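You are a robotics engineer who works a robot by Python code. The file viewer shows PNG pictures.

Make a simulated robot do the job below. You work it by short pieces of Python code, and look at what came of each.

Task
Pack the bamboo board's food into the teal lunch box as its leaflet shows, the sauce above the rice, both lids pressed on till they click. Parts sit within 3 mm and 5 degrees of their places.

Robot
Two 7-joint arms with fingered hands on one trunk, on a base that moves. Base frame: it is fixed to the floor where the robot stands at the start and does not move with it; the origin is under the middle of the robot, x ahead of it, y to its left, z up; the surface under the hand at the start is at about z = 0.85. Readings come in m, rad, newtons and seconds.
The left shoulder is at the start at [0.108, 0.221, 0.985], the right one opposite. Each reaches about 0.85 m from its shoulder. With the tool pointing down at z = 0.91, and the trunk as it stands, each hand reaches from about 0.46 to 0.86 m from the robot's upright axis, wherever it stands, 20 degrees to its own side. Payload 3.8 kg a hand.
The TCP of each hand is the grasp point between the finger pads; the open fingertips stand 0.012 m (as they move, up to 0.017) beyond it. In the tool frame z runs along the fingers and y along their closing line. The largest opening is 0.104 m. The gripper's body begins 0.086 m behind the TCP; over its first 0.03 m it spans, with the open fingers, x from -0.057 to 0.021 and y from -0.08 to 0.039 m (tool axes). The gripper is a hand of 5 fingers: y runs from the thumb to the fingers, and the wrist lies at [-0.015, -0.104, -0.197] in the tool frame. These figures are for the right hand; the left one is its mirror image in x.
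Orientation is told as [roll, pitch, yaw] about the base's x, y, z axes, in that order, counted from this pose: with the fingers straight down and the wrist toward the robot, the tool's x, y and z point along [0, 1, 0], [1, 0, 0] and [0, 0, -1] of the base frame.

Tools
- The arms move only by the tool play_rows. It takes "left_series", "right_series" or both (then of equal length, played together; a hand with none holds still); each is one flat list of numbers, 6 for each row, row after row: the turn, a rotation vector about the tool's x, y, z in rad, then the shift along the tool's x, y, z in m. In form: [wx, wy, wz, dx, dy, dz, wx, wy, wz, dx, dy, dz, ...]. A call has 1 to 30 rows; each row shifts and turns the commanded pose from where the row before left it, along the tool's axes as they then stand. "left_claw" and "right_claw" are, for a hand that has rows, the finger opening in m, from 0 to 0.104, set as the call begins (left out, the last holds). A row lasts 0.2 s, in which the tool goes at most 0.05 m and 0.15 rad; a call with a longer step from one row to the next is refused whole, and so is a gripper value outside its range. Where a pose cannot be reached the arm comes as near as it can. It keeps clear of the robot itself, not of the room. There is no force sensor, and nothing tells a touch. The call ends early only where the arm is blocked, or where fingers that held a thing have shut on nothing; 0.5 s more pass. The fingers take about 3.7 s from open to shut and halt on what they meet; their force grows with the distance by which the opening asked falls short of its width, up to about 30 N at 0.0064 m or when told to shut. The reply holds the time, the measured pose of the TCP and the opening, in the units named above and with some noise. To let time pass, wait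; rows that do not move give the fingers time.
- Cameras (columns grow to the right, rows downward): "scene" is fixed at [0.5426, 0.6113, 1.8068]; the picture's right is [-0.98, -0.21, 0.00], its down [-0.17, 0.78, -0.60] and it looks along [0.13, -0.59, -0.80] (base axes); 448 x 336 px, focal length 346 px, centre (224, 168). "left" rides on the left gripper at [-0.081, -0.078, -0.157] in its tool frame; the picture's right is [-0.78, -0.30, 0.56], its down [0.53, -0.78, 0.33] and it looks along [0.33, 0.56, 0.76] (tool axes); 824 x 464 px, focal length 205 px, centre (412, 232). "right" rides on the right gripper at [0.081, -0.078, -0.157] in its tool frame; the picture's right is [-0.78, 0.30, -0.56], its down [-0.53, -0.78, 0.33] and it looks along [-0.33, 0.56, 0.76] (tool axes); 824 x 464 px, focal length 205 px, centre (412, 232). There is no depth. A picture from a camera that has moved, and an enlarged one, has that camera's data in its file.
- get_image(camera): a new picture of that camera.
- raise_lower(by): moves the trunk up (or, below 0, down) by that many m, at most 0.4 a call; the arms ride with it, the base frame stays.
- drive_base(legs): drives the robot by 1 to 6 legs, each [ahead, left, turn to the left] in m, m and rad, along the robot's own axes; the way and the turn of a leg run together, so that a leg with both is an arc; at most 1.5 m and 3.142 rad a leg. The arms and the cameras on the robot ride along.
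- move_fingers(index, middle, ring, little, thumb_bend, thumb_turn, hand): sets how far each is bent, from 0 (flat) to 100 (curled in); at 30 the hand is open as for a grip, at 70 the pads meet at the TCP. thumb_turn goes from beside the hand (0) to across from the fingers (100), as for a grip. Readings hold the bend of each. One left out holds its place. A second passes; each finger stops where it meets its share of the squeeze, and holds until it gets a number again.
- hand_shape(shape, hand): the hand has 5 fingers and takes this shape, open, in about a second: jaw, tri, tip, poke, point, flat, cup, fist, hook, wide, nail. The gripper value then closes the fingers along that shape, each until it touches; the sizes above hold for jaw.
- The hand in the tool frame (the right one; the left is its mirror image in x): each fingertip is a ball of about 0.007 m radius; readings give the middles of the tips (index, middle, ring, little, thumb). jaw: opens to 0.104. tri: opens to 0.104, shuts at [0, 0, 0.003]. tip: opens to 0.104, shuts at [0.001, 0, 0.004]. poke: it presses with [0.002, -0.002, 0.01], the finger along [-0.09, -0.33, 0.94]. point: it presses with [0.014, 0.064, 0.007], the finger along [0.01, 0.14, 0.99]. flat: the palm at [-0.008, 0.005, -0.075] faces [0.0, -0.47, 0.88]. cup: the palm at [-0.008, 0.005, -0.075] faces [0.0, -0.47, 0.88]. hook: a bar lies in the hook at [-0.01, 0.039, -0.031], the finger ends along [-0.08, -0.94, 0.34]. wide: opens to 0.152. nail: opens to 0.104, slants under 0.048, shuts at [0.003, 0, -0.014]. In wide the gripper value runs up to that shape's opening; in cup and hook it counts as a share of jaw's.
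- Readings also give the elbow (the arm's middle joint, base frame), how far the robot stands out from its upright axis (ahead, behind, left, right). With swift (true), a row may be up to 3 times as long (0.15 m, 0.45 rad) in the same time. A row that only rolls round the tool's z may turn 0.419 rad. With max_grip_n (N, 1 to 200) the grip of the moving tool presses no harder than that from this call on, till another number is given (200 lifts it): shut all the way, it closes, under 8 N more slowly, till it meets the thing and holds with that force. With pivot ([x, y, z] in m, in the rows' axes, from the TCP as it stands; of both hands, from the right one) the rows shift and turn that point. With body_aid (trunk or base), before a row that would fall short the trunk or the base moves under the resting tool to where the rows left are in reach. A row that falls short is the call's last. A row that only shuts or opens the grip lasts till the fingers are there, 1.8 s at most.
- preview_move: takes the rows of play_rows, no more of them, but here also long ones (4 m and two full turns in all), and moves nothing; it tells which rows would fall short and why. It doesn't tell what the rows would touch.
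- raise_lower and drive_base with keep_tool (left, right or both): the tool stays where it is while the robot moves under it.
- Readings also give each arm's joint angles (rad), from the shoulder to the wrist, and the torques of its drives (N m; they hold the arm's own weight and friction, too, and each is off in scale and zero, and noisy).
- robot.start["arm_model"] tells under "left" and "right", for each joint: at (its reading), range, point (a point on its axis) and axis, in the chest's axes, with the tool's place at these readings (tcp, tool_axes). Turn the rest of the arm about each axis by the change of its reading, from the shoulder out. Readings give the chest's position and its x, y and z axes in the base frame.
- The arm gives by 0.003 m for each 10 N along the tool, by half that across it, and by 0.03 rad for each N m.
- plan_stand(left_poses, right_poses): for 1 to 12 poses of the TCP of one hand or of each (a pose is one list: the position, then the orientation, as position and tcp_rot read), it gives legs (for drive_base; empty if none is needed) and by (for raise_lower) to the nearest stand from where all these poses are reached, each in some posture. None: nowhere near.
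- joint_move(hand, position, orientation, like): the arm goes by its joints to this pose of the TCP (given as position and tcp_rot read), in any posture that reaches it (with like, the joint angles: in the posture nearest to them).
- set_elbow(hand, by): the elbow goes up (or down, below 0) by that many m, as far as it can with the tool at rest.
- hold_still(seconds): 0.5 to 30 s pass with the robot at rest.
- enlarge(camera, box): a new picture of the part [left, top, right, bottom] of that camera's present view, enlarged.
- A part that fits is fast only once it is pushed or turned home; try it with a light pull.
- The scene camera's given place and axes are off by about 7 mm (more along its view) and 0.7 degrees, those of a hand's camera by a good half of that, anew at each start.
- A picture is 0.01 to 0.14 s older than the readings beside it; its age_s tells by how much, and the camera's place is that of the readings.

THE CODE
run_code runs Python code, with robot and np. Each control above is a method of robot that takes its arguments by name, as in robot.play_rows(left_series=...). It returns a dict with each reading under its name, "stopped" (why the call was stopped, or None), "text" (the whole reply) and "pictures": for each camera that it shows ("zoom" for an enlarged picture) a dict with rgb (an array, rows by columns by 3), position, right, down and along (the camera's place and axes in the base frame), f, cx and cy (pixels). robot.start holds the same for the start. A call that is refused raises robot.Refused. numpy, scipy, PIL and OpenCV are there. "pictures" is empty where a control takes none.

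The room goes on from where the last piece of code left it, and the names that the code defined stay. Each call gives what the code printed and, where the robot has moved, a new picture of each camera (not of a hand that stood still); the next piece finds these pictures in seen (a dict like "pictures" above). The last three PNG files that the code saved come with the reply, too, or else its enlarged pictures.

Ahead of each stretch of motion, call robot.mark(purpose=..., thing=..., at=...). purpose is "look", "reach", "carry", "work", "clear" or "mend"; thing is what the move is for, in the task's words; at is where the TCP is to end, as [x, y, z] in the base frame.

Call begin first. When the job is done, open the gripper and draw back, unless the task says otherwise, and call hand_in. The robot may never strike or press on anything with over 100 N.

Request:
begin()

```text
The code runs in /workdir/runs/start0.
clock: 0.0
left_position: [0.554, 0.2312, 1.1391]
left_tcp_rot: [0.0, 0.0, -0.001]
left_gripper_width: 0.1037
left_shape: jaw
left_bend: [30.0, 30.0, 30.0, 30.0, 30.0, 97.0]
left_fingertips: [[-0.0055, 0.0586, 0.0027], [0.0107, 0.0587, 0.0042], [0.028, 0.0602, 0.0], [0.0426, 0.0571, -0.0192], [0.0005, -0.0582, 0.0023]]
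left_joint angles: [2.246, 0.738, -0.88, 1.52, 1.281, -2.011, 0.632]
left_joint torques: [12.26, -2.23, 5.7, 0.05, -0.32, 0.59, -0.06]
left_elbow: [0.324, 0.402, 1.0737]
right_position: [0.4635, -0.1787, 1.1483]
right_tcp_rot: [-0.001, 0.0, 0.0]
right_gripper_width: 0.1037
right_shape: jaw
right_bend: [30.0, 30.0, 30.0, 30.0, 30.0, 97.0]
right_fingertips: [[0.0055, 0.0579, 0.0029], [-0.0109, 0.059, 0.0032], [-0.0277, 0.0585, 0.0002], [-0.0427, 0.0569, -0.0189], [-0.0005, -0.0581, 0.0027]]
right_joint angles: [2.494, 0.817, -1.077, 1.766, -1.538, 2.011, -2.199]
right_joint torques: [10.69, -2.92, 4.67, -2.76, -0.58, -0.4, -0.02]
right_elbow: [0.2861, -0.4155, 1.1118]
trunk travel left (down, up): [-0.087, 0.369]
robot x, y, heading: [-0.0002, -0.0012, -0.004]
stands out: [0.63, 0.316, 0.48, 0.494]
chest position: [0.0715, 0.0005, 0.9983]
chest axes: [[0.9377, 0.0, -0.3476], [0.0, 1.0, 0.0], [0.3476, 0.0, 0.9377]]
at 0 s; pictures: scene, right, left
```

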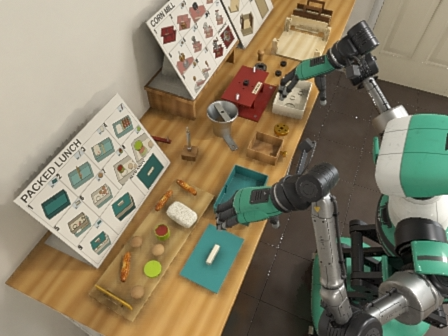

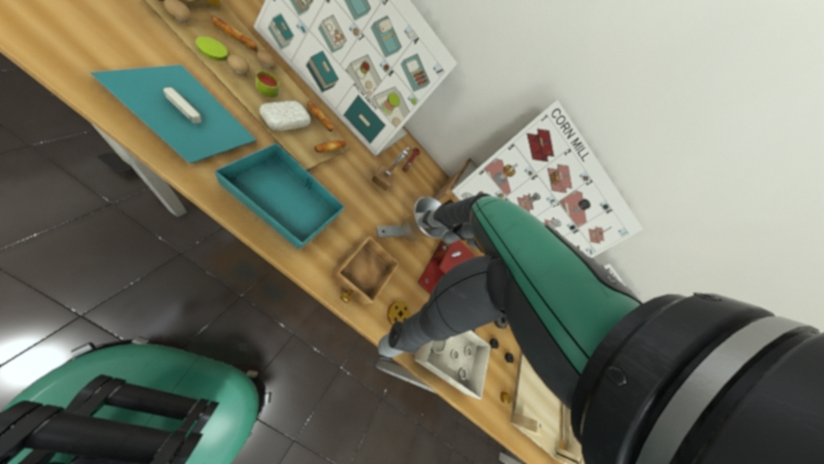

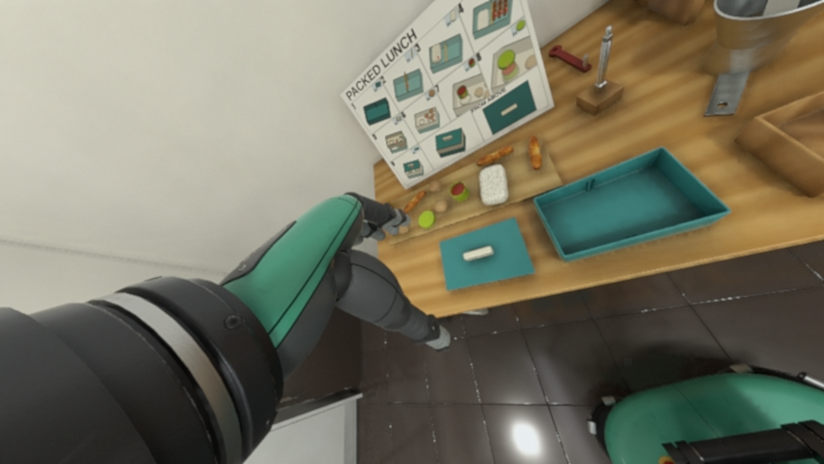

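```python
from PIL import Image
import json
def save(p,name,scale=1):
    im=Image.fromarray(np.asarray(p['rgb']).astype(np.uint8))
    if scale!=1: im=im.resize((int(im.width*scale),int(im.height*scale)),Image.LANCZOS)
    im.save(name)
    return im
def zoom(cam,box,name=None):
    r=robot.enlarge(camera=cam,box=box)
    p=r['pictures']['zoom']
    if name: save(p,name)
    return p
z1=zoom('scene',[10,90,180,270],'z1.png')
print(z1['rgb'].shape,{k:v for k,v in z1.items() if k!='rgb'})
z2=zoom('left',[335,0,565,195],'z2.png')
z3=zoom('right',[245,0,465,160],'z3.png')
print(z2['rgb'].shape)
print(robot.start.keys())
print(robot.start['arm_model'])
```

```text
(336, 448, 3) {'position': array([0.5426, 0.6113, 1.8068]), 'right': array([-0.9781, -0.2081,  0.    ]), 'down': array([-0.1658,  0.7793, -0.6043]), 'along': array([ 0.1258, -0.5911, -0.7968]), 'f': 645.4, 'cx': 418.1, 'cy': 145.6, 'age_s': 0.052}
(464, 824, 3)
dict_keys(['stopped', 'text', 'clock', 'left_position', 'left_tcp_rot', 'left_gripper_width', 'left_shape', 'left_bend', 'left_fingertips', 'left_joint angles', 'left_joint torques', 'left_elbow', 'right_position', 'right_tcp_rot', 'right_gripper_width', 'right_shape', 'right_bend', 'right_fingertips', 'right_joint angles', 'right_joint torques', 'right_elbow', 'trunk travel left (down, up)', 'robot x, y, heading', 'stands out', 'chest position', 'chest axes', 'pictures', 'arm_model'])
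{'left': {'at': [2.24606, 0.73897, -0.88017, 1.52036, 1.28194, -2.0101, 0.63268], 'range': [[-1.15192, 2.96706], [-0.40143, 2.56563], [-2.56563, 2.56563], [0.03491, 2.51327], [-2.86234, 2.86234], [-2.00713, 2.00713], [-3.00197, 3.00197]], 'point': [[0.0396, 0.1521, 0.0002], [0.0396, 0.2211, 0.0002], [0.0901, 0.2801, 0.0407], [0.2082, 0.4009, 0.1594], [0.229, 0.3655, 0.2605], [0.237, 0.2462, 0.4487], [0.2833, 0.2462, 0.419]], 'axis': [[0.0, -1.0, 0.0], [-0.6254, 0.0, 0.7803], [-0.5768, -0.6735, -0.4622], [0.8169, -0.4708, -0.3332], [-0.0359, 0.5351, -0.844], [-0.3191, -0.8065, -0.4977], [-0.8419, 0.0, 0.5397]], 'slides': [False, False, False, False, False, False, False], 'tcp': [0.4035, 0.2312, 0.3001], 'tool_axes': [[0.0, 1.0, 0.0], [0.9377, 0.0, 0.3475], [0.3475, 0.0, -0.9377]]}, 'right': {'at': [2.49338, 0.81751, -1.07652, 1.7654, -1.53798, 2.00992, -2.19981], 'range': [[-1.15192, 2.96706], [-0.40143, 2.56563], [-2.56563, 2.56563], [0.03491, 2.51327], [-2.86234, 2.86234], [-2.00713, 2.00713], [-3.00197, 3.00197]], 'point': [[0.0396, -0.1521, 0.0002], [0.0396, -0.2211, 0.0002], [0.0757, -0.285, 0.0479], [0.1604, -0.4163, 0.183], [0.165, -0.3573, 0.2746], [0.1493, -0.194, 0.4257], [0.1956, -0.194, 0.396]], 'axis': [[0.0, -1.0, 0.0], [0.7974, 0.0, -0.6035], [0.4128, -0.7295, 0.5454], [-0.9108, -0.3244, 0.2554], [-0.0706, 0.7318, 0.6778], [-0.4364, 0.5883, -0.6807], [0.8419, 0.0001, -0.5397]], 'slides': [False, False, False, False, False, False, False], 'tcp': [0.3157, -0.179, 0.2771], 'tool_axes': [[0.0, 1.0, 0.0001], [0.9377, 0.0, 0.3476], [0.3476, 0.0001, -0.9377]]}}
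at 0 s; pictures: z1.png, z2.png, z3.png
```

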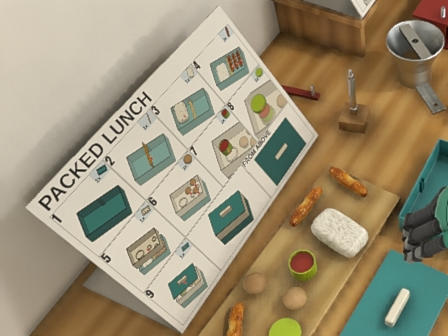

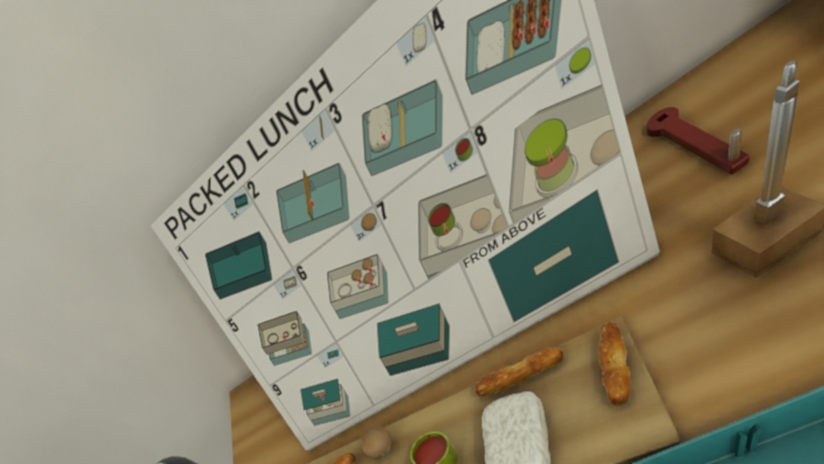

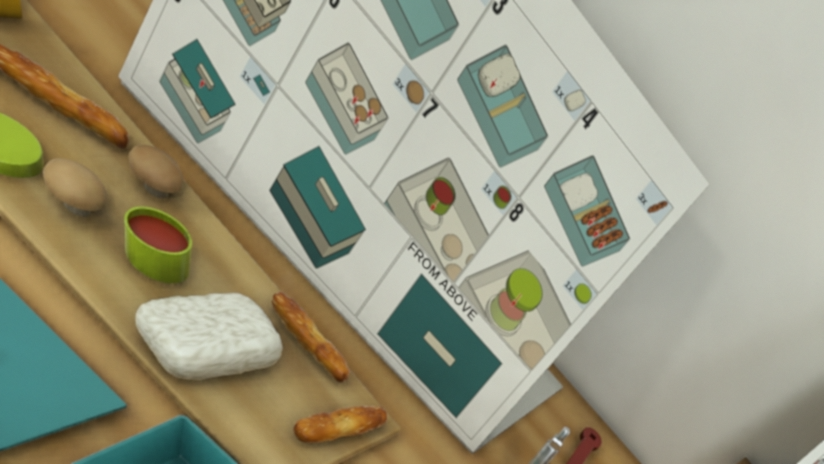

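```python
import cv2
def ray(p,u,v):
    d=np.array(p['along'])+np.array(p['right'])*(u-p['cx'])/p['f']+np.array(p['down'])*(v-p['cy'])/p['f']
    return np.array(p['position']),d/np.linalg.norm(d)
def onz(p,u,v,z):
    o,d=ray(p,u,v); return o+d*(z-o[2])/d[2]
def proj(p,X):
    X=np.asarray(X,float)-np.array(p['position'])
    zc=X@np.array(p['along'])
    return np.stack([p['cx']+p['f']*(X@np.array(p['right']))/zc,p['cy']+p['f']*(X@np.array(p['down']))/zc],-1)
def tri(obs):
    A=np.zeros((3,3));b=np.zeros(3);rs=[]
    for p,u,v in obs:
        o,d=ray(p,u,v);M=np.eye(3)-np.outer(d,d);A+=M;b+=M@o;rs.append((o,d))
    X=np.linalg.solve(A,b)
    return X,[float(np.linalg.norm(np.cross(X-o,d))) for o,d in rs]
def mosaic(cam,box,s=6):
    # big picture at scale s from tiles
    W,H=(448,336) if cam=='scene' else (824,464)
    tw,th=W/s,H/s
    l,t,r,b=box
    out=np.zeros((int((b-t)*s),int((r-l)*s),3),np.uint8)
    base=robot.get_image(camera=cam)['pictures'][cam]
    P={k:v for k,v in base.items() if k!='rgb'}
    P['f']=base['f']*s;P['cx']=(base['cx']-l)*s;P['cy']=(base['cy']-t)*s
    nx=int(np.ceil((r-l)/(tw-4)));ny=int(np.ceil((b-t)/(th-4)))
    for i in range(nx):
        for j in range(ny):
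            x0=min(max(l+i*(tw-4)-1,0),W-tw);y0=min(max(t+j*(th-4)-1,0),H-th)
            bx=[int(round(x0)),int(round(y0)),int(round(x0+tw)),int(round(y0+th))]
            z=robot.enlarge(camera=cam,box=bx)['pictures']['zoom']
            k=P['f']/z['f']
            # pixel centres at +0.5
            M=np.array([[k,0,P['cx']-k*z['cx']+0.5*k-0.5],[0,k,P['cy']-k*z['cy']+0.5*k-0.5]])
            w=cv2.warpAffine(z['rgb'].astype(np.uint8),M,(out.shape[1],out.shape[0]),flags=cv2.INTER_CUBIC)
            m=cv2.warpAffine(np.ones(z['rgb'].shape[:2],np.uint8)*255,M,(out.shape[1],out.shape[0]))
            m=cv2.erode(m,np.ones((5,5),np.uint8))>250
            out[m]=w[m]
    P['rgb']=out
    return P
S0=mosaic('scene',[0,60,340,336],6)
save(S0,'S0.png')
Image.fromarray(S0['rgb'][150:1300,50:1080]).save('a.png')
Image.fromarray(S0['rgb'][550:1656,480:1700]).save('b.png')
```

```text
at 0 s; pictures: a.png, b.png
```

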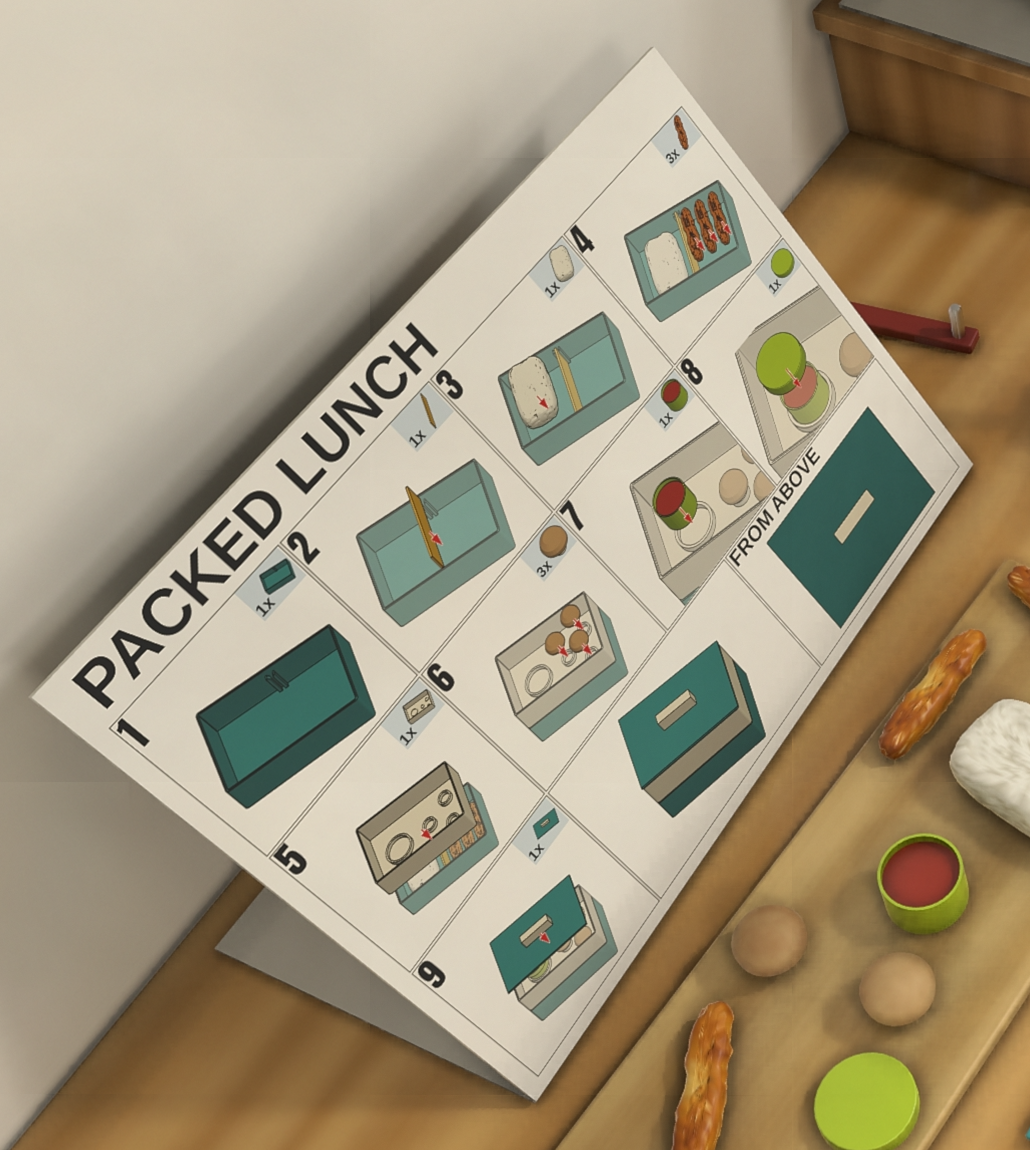

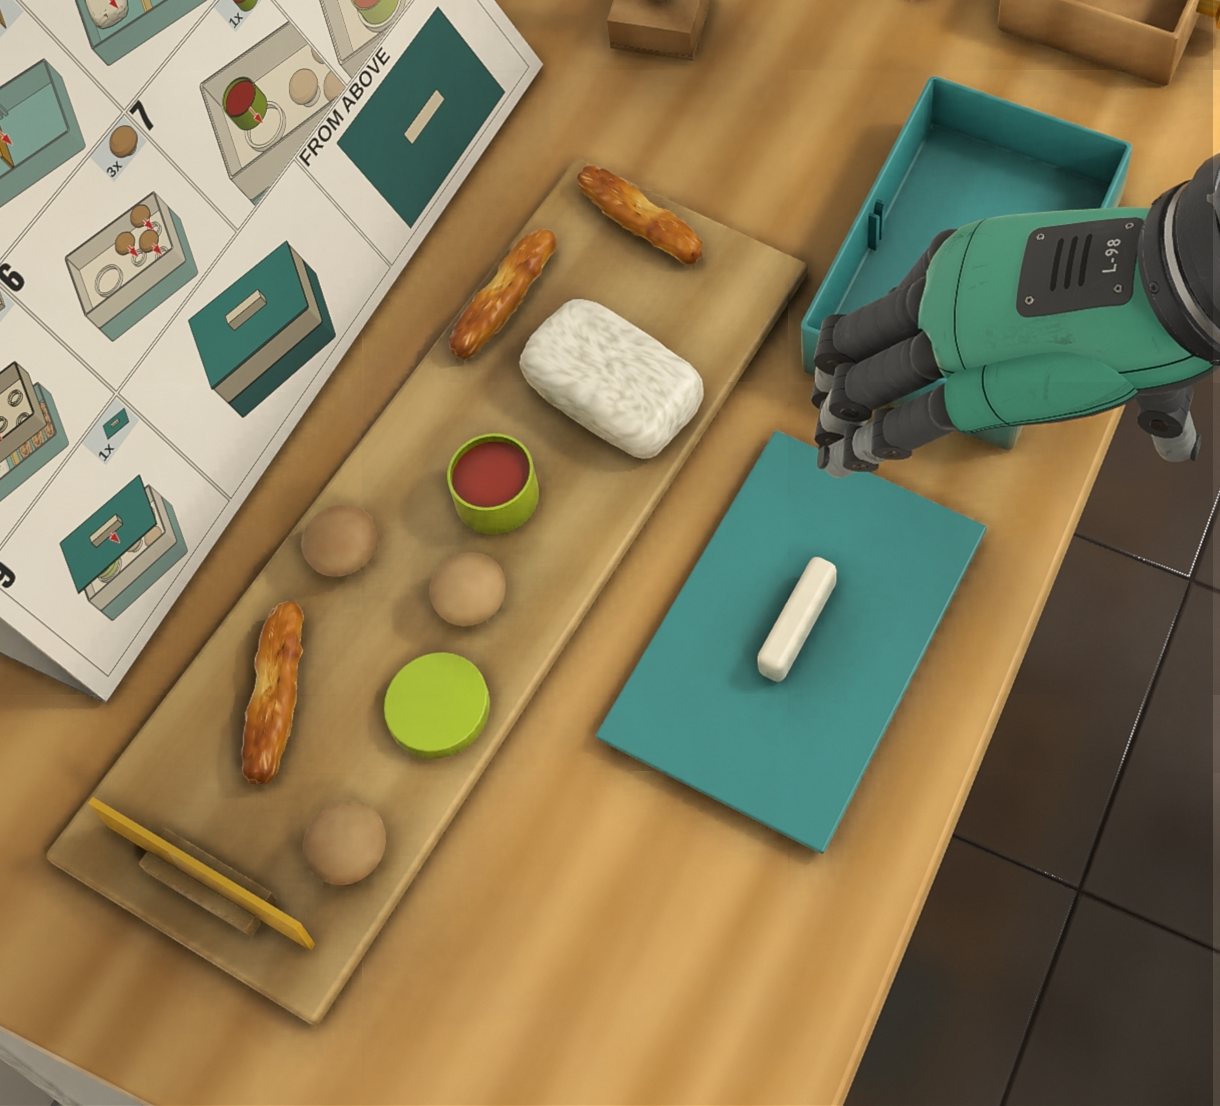

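```python
src=np.float32([[30+50,697+150],[654+50,46+150],[973+50,465+150],[537+50,1102+150]])
dst=np.float32([[0,0],[1800,0],[1800,1270],[0,1270]])
Hm=cv2.getPerspectiveTransform(src,dst)
L=cv2.warpPerspective(S0['rgb'],Hm,(1800,1270),flags=cv2.INTER_CUBIC)
Image.fromarray(L).save('a.png')
S1=mosaic('scene',[140,0,380,190],6)
save(S1,'b.png')
R1=mosaic('right',[360,280,560,420],6)
save(R1,'c.png')
```

```text
at 0 s; pictures: a.png, b.png, c.png
```

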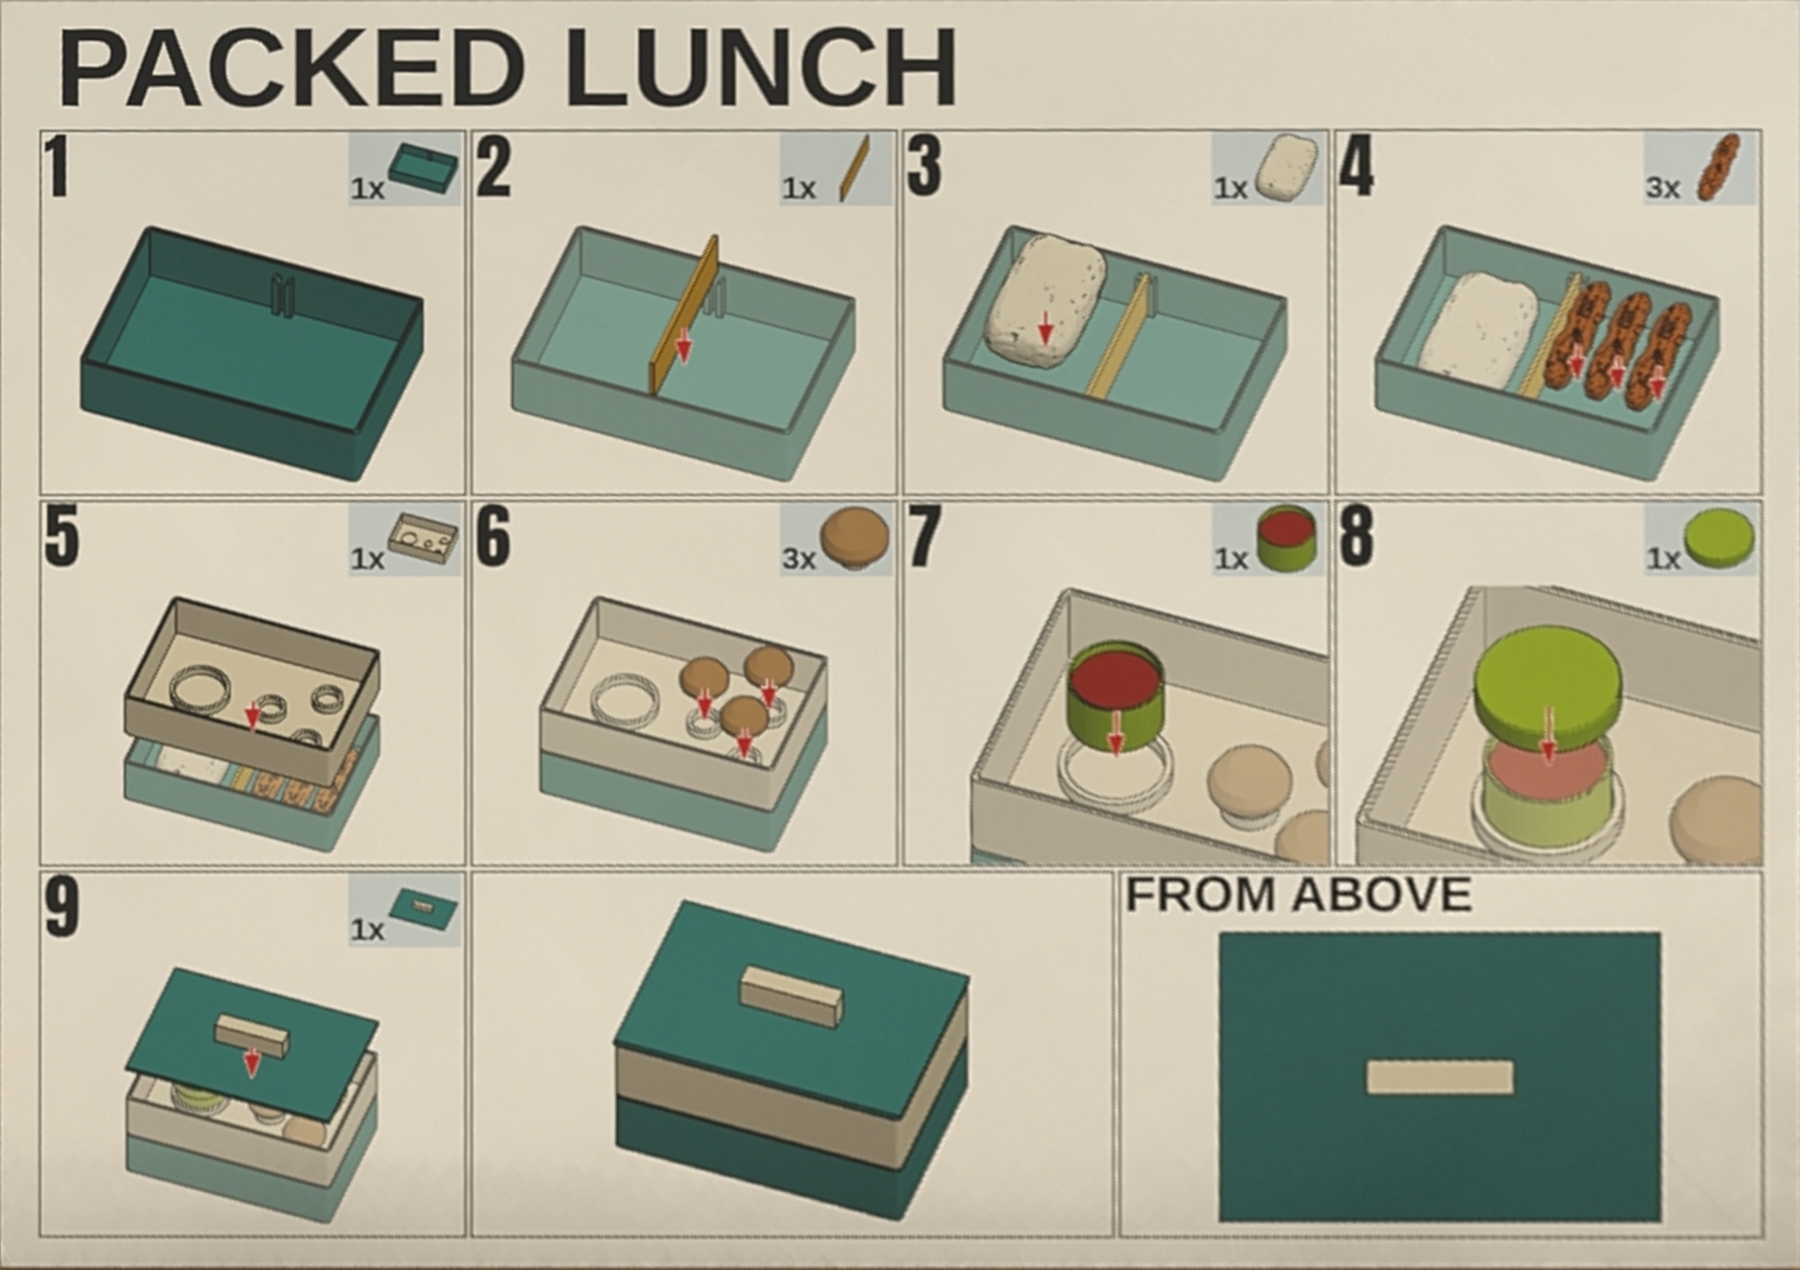

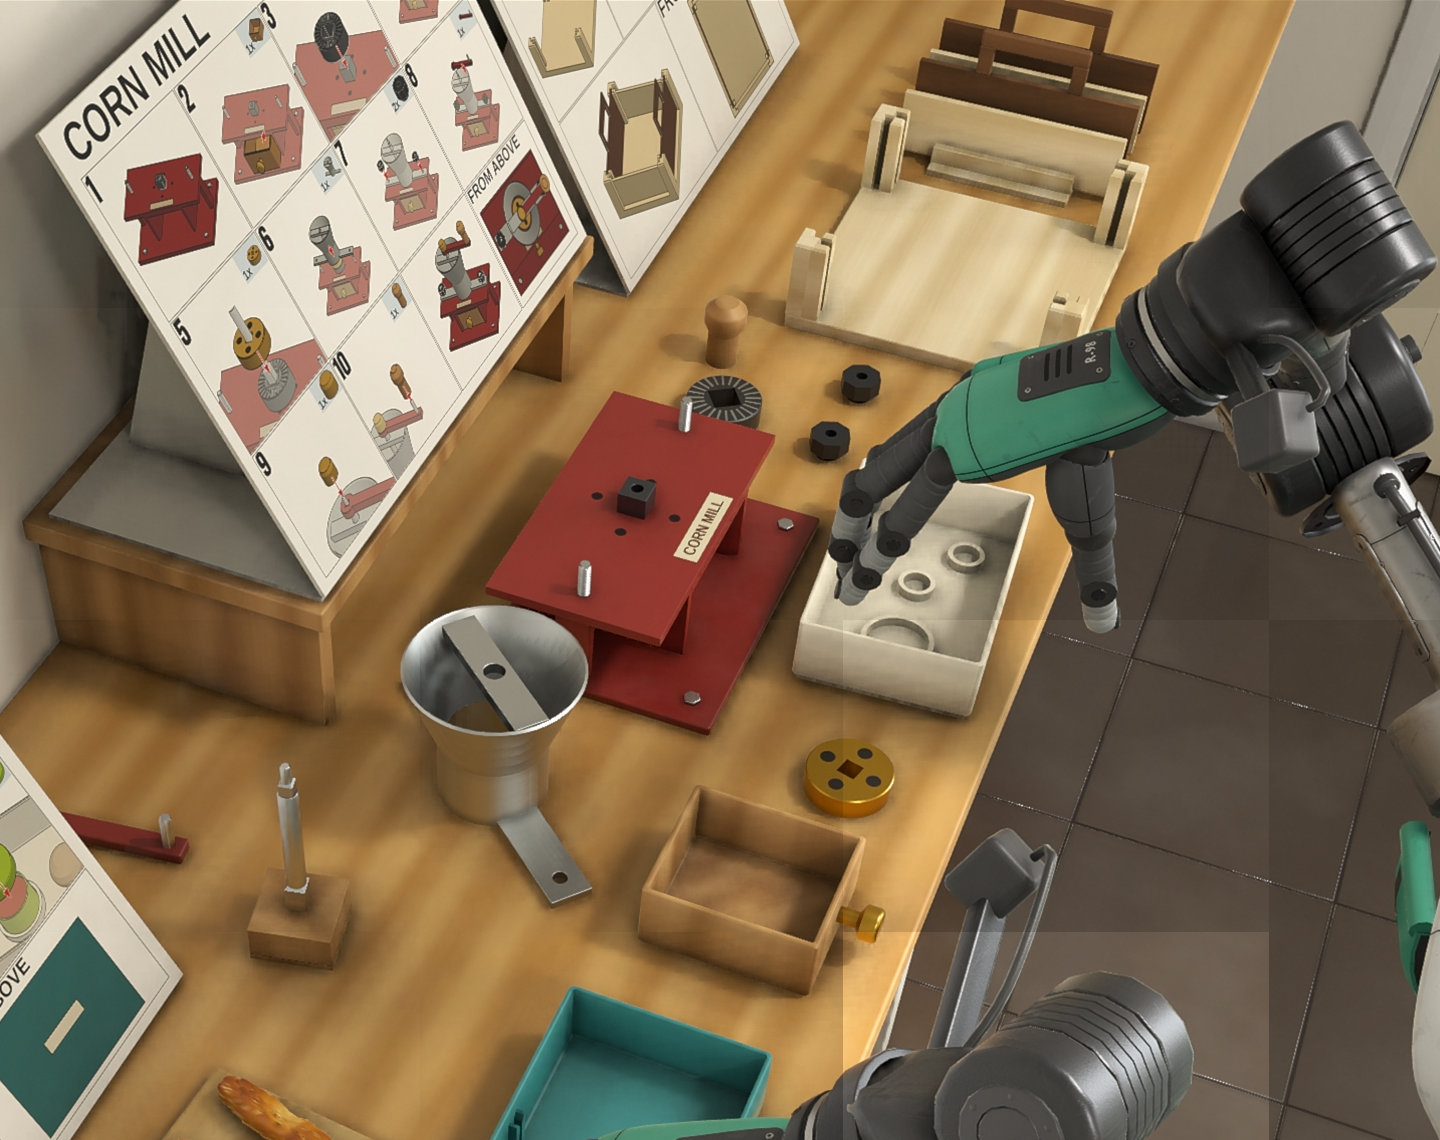

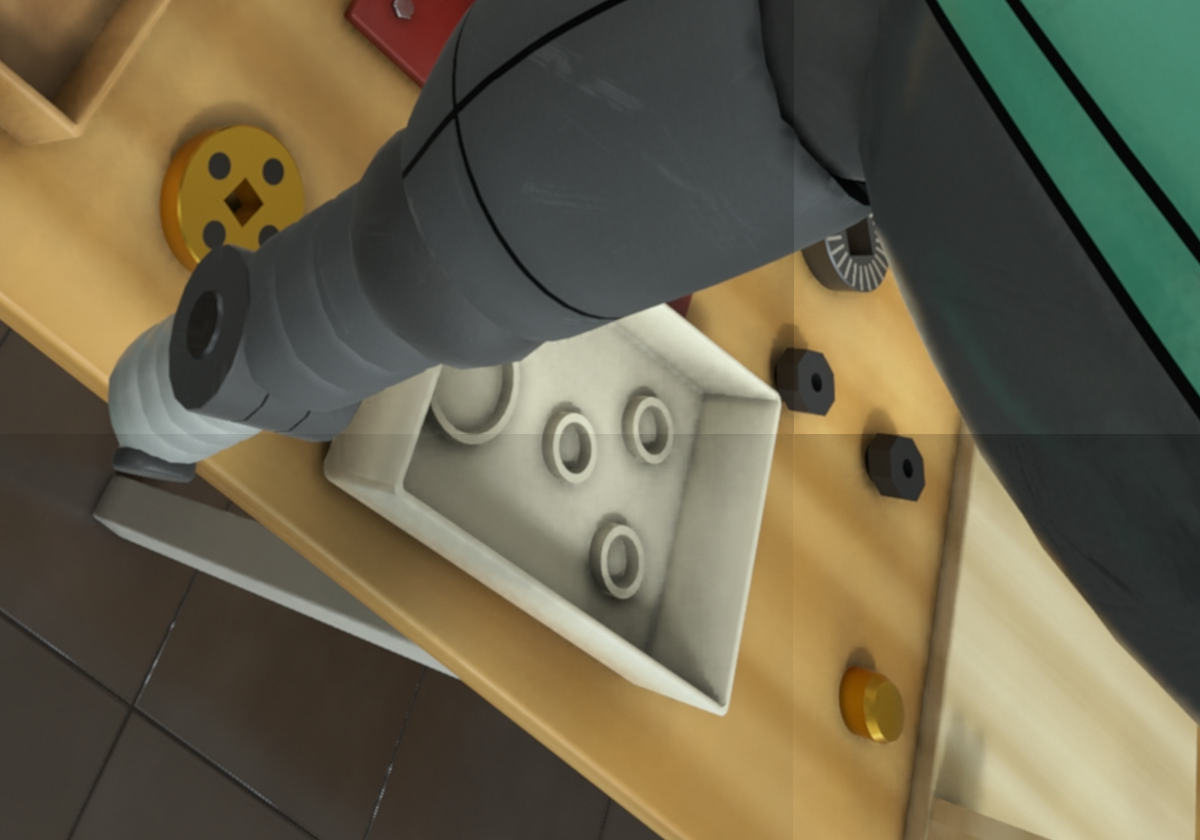

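```python
L0=mosaic('left',[360,120,760,310],6)
R0=mosaic('right',[80,0,360,260],6)
save(L0,'L0.png');save(R0,'R0.png')
Image.fromarray(L0['rgb'][:, :1300]).save('a.png')
Image.fromarray(L0['rgb'][:, 950:2400]).save('b.png')
save(R0,'c.png')
```

```text
at 0 s; pictures: a.png, b.png, c.png
```

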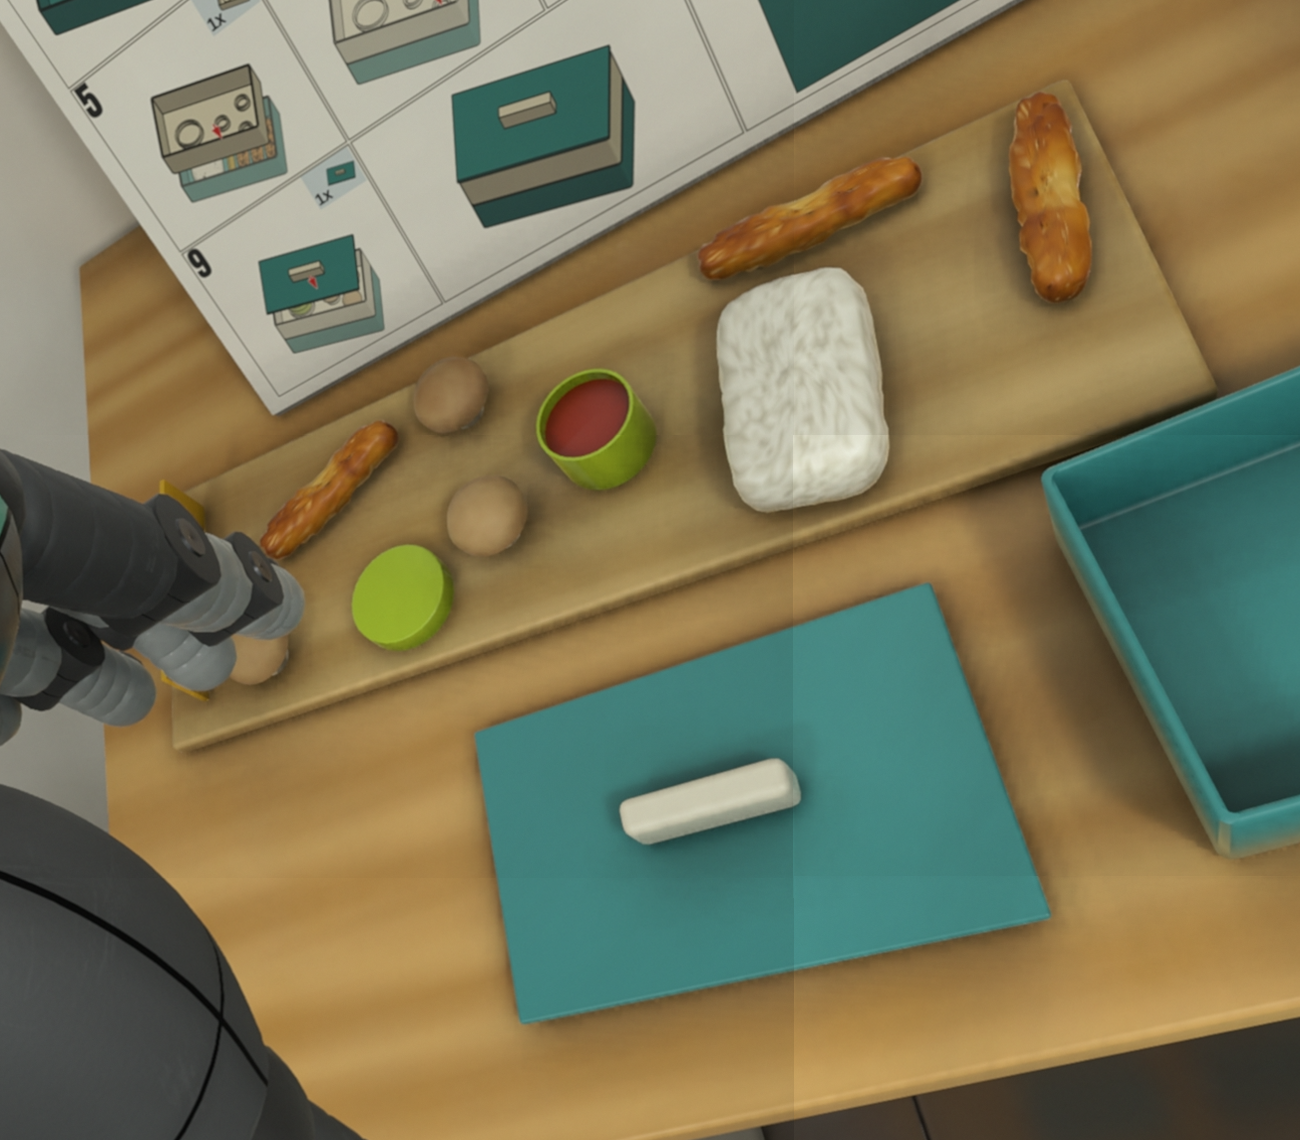

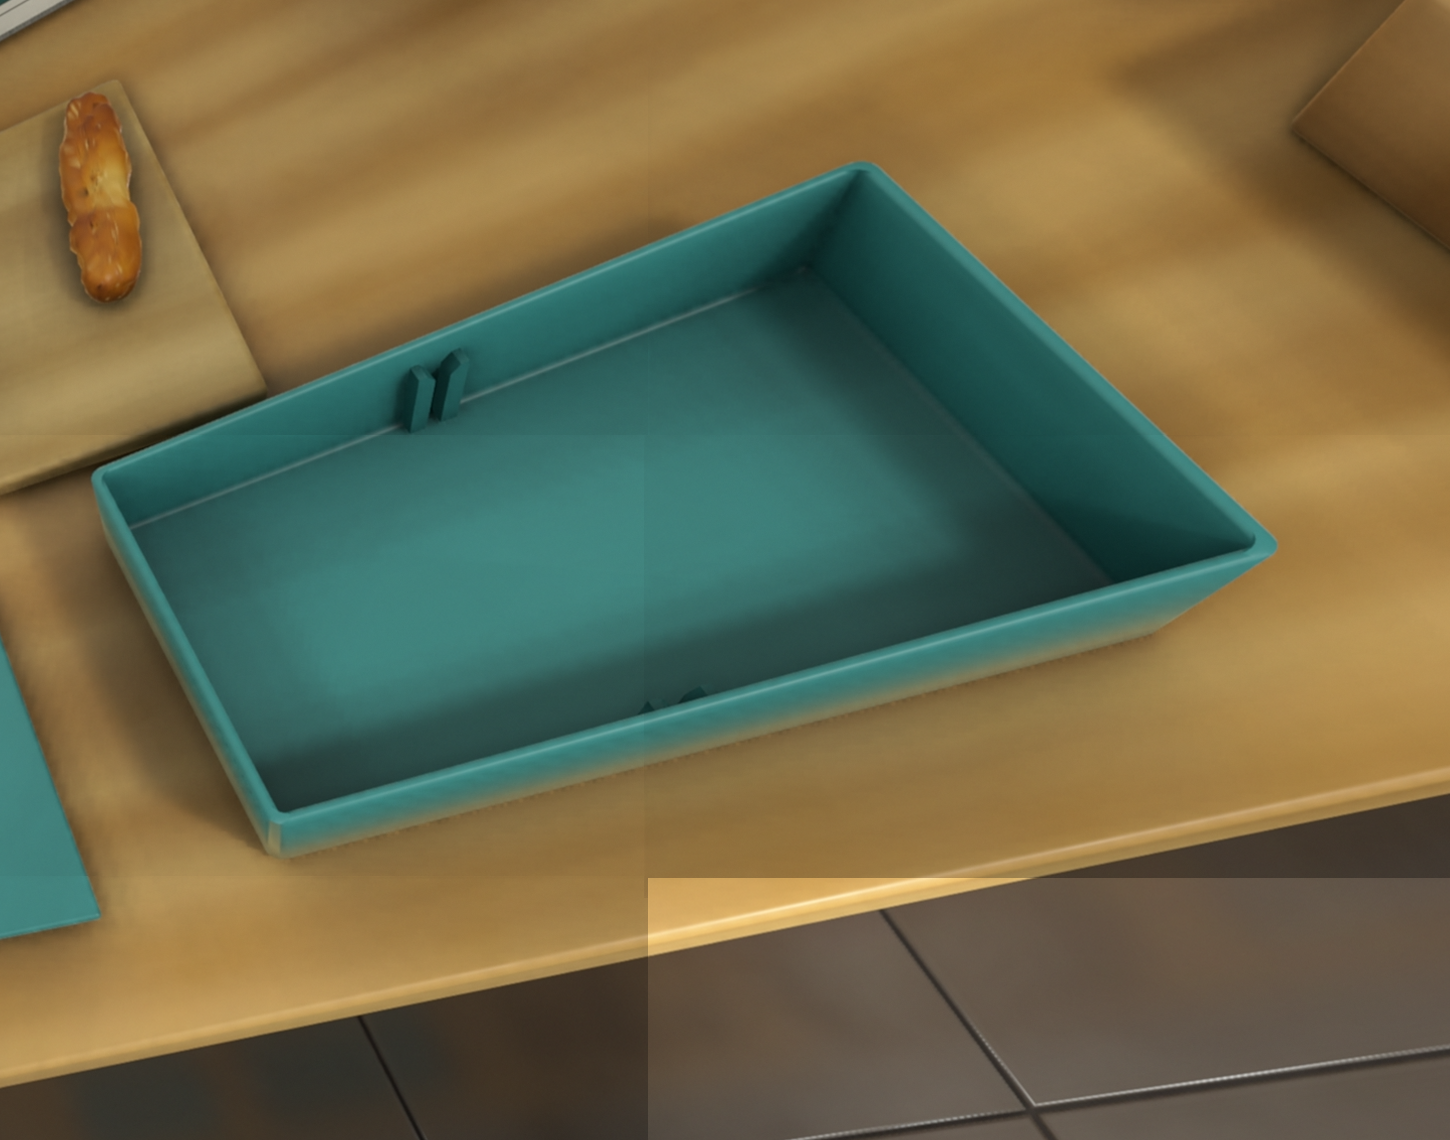

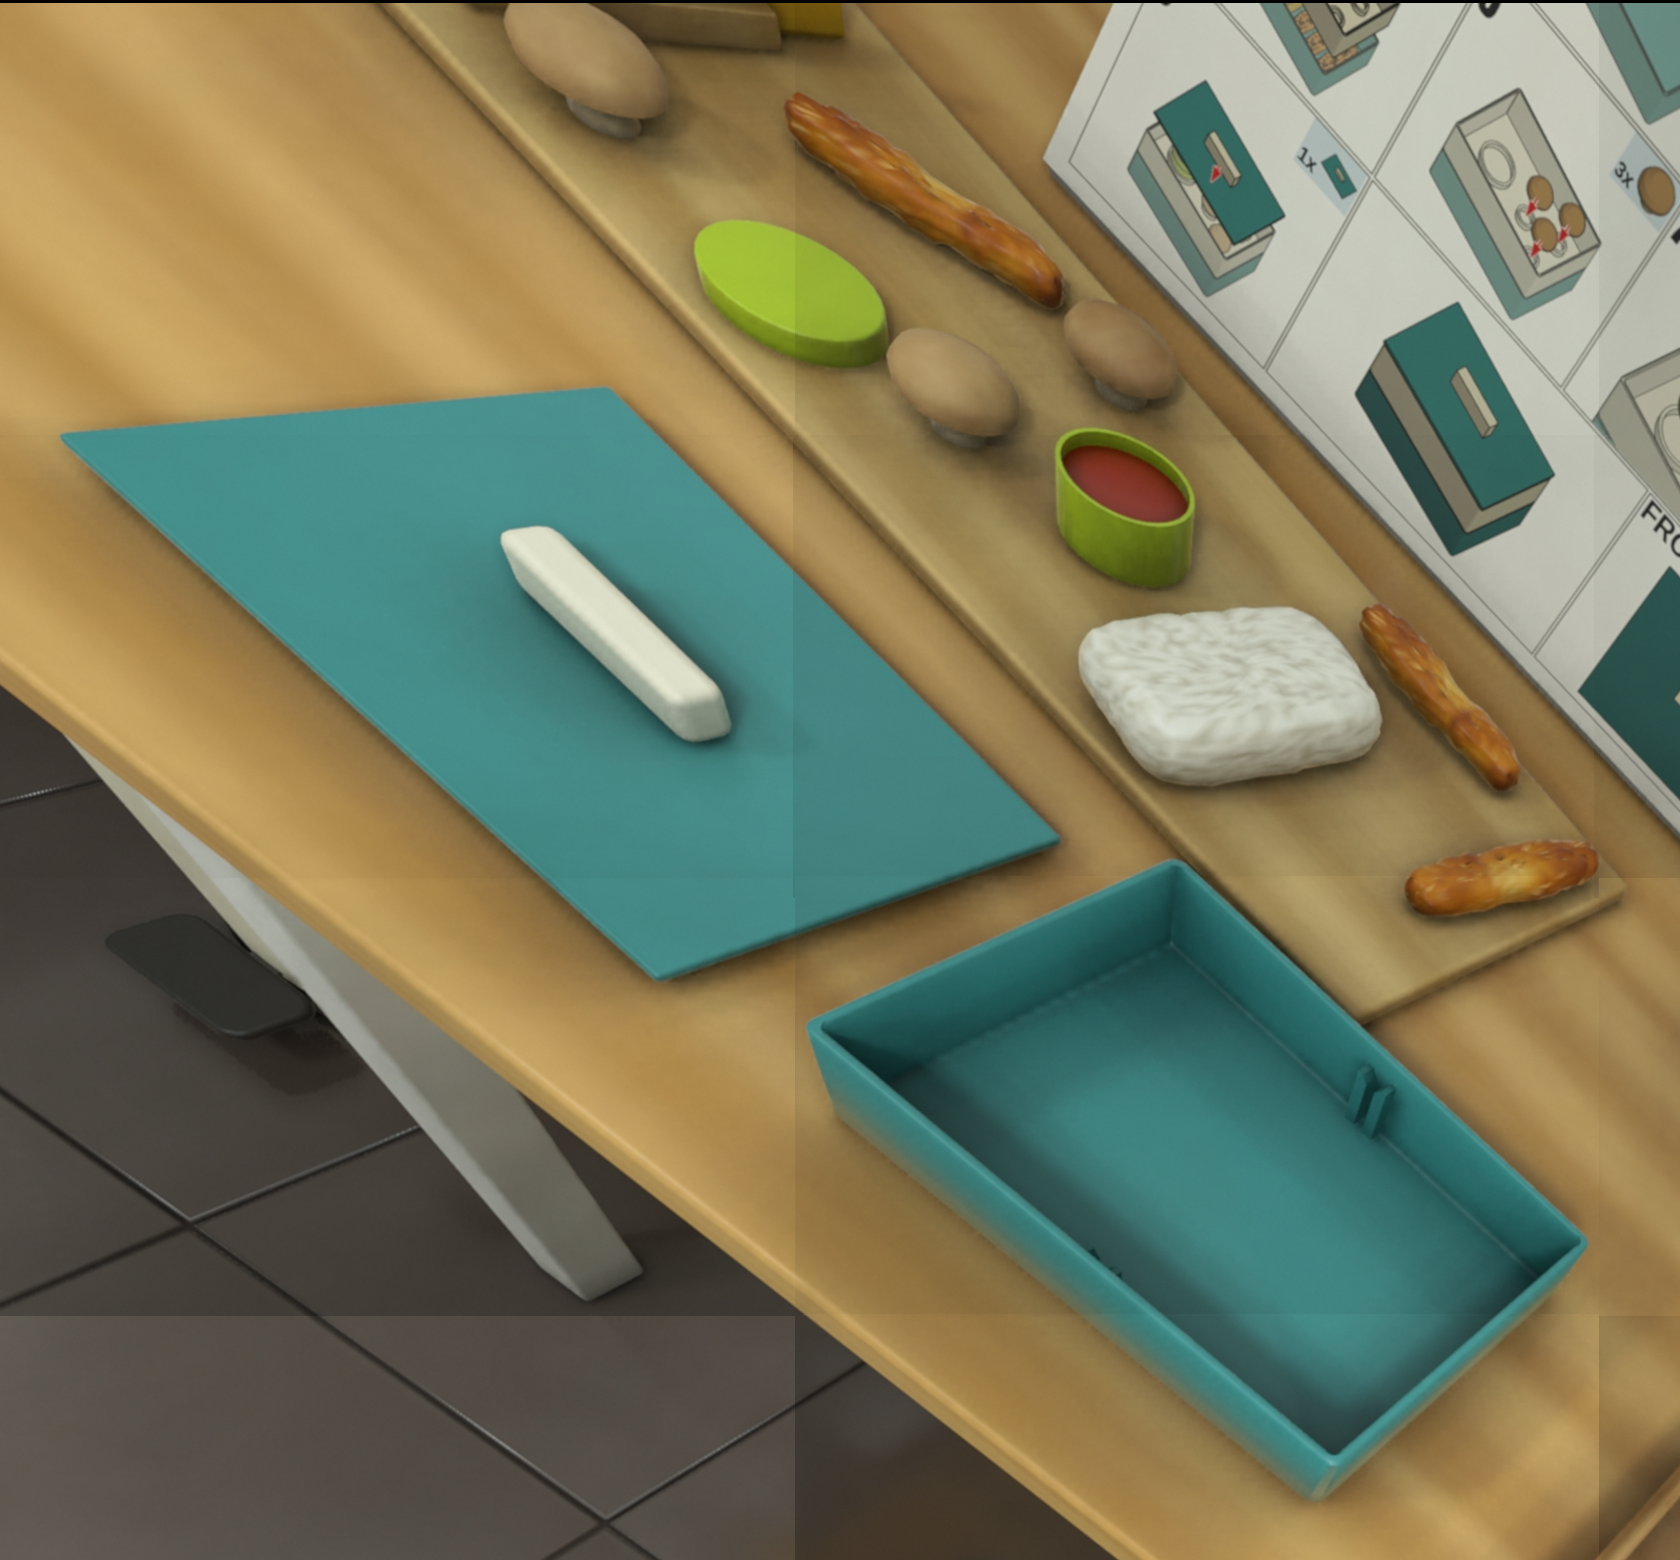

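```python
np.set_printoptions(precision=4,suppress=True,linewidth=150)
sb=lambda u,v:(S0,u+480,v+550)
pts={
'lidFR':[sb(776,432),(L0,930,584),(R0,1060,838)],
'lidNR':[sb(987,526),(L0,1050,913),(R0,659,976)],
'lidNL':[sb(823,851),(L0,521,1021),(R0,61,435)],
'lidFL':[sb(597,735),(L0,475,732),(R0,609,387)],
'boxFR':[sb(933,76),(L0,950+866,159),(R0,1589,1242)],
'boxNR':[sb(1132,145),(L0,950+1279,545),(R0,1332,1469)],
'boxFL':[sb(802,326),(L0,950+91,472),(R0,1176,857)],
'boxNL':[(L0,950+271,823),(R0,806,1024)],
'brdFR':[sb(580,158),(L0,1068,80),(R0,1626,886)],
'brdNR':[sb(807,263),(L0,1215,386)],
'brdNL':[sb(315,1018),(L0,174,744)],
'lfBL':[sb(107,702),(L0,274,413),(R0,1043,158)],
'cup':[sb(492,472),(L0,585,415),(R0,1125,477)],
'cuplid':[sb(436,702),(L0,399,593),(R0,790,281)],
}
for k,o in pts.items():
    X,e=tri(o);print(k,X,np.array(e))
for P in (S0,L0,R0): print({k:v for k,v in P.items() if k!='rgb'})
```

```text
lidFR [0.6878 0.1173 0.8453] [0.0066 0.0102 0.0056]
lidNR [0.5693 0.1482 0.8484] [0.0086 0.0096 0.0054]
lidNL [0.6155 0.3242 0.8511] [0.0071 0.0087 0.0059]
lidFL [0.7334 0.2934 0.8498] [0.0049 0.0087 0.0059]
boxFR [ 0.6478 -0.1072  0.8782] [0.0083 0.011  0.0037]
boxNR [ 0.5277 -0.0814  0.8794] [0.011  0.0109 0.005 ]
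boxFL [0.6832 0.0743 0.8838] [0.0065 0.0096 0.0051]
boxNL [0.5542 0.0952 0.9045] [0.0007 0.0007]
brdFR [ 0.8409 -0.0326  0.8436] [0.0057 0.0103 0.0056]
brdNR [ 0.7082 -0.0096  0.8051] [0.0003 0.0003]
brdNL [0.8238 0.4391 0.8383] [0.002 0.002]
lfBL [0.9706 0.3238 0.8455] [0.0029 0.0089 0.007 ]
cup [0.8178 0.1845 0.8772] [0.0042 0.0092 0.0062]
cuplid [0.8108 0.2967 0.8594] [0.0042 0.0093 0.0067]
{'position': array([0.5426, 0.6113, 1.8068]), 'right': array([-0.9781, -0.2081,  0.    ]), 'down': array([-0.1658,  0.7793, -0.6043]), 'along': array([ 0.1258, -0.5911, -0.7968]), 'f': 2074.8, 'cx': 1344.0, 'cy': 648.0, 'age_s': 0.052}
{'position': array([0.4759, 0.1508, 1.2955]), 'right': array([-0.2963, -0.7754, -0.5576]), 'down': array([-0.7772,  0.5352, -0.3312]), 'along': array([ 0.5552,  0.3353, -0.7612]), 'f': 1230.6, 'cx': 312.0, 'cy': 672.0, 'age_s': 0.037}
{'position': array([ 0.3872, -0.0969,  1.3052]), 'right': array([ 0.2974, -0.7756,  0.5568]), 'down': array([-0.7762, -0.536 , -0.3321]), 'along': array([ 0.556 , -0.3335, -0.7614]), 'f': 1230.6, 'cx': 1992.0, 'cy': 1392.0, 'age_s': 0.038}
at 0 s; pictures: none, as the robot has not moved
```

```python
import time
t=time.time()
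rs=[robot.get_image(camera='left') for i in range(8)]
print(time.time()-t)
print(rs[0].keys()); print(rs[0]['text'])
for r in rs:
    p=r['pictures']['left']; print(p['position'],p['along'],p['f'],p['cx'],p['cy'],r.get('left_position'),r.get('left_tcp_rot'))
Lh=mosaic('left',[300,180,470,360],6);save(Lh,'a.png')
Rh=mosaic('right',[365,185,535,365],6);save(Rh,'b.png')
print(time.time()-t)
```

```text
2.630974054336548
dict_keys(['stopped', 'text', 'taken', 'pictures'])
taken
[0.4759 0.1508 1.2955] [ 0.5552  0.3353 -0.7612] 205.1 412.0 232.0 None None
[0.4759 0.1508 1.2955] [ 0.5552  0.3353 -0.7612] 205.1 412.0 232.0 None None
[0.4759 0.1508 1.2955] [ 0.5552  0.3353 -0.7612] 205.1 412.0 232.0 None None
[0.4759 0.1508 1.2955] [ 0.5552  0.3353 -0.7612] 205.1 412.0 232.0 None None
[0.4759 0.1508 1.2955] [ 0.5552  0.3353 -0.7612] 205.1 412.0 232.0 None None
[0.4759 0.1508 1.2955] [ 0.5552  0.3353 -0.7612] 205.1 412.0 232.0 None None
[0.4759 0.1508 1.2955] [ 0.5552  0.3353 -0.7612] 205.1 412.0 232.0 None None
[0.4759 0.1508 1.2955] [ 0.5552  0.3353 -0.7612] 205.1 412.0 232.0 None None
11.50846266746521
at 0 s; pictures: a.png, b.png
```

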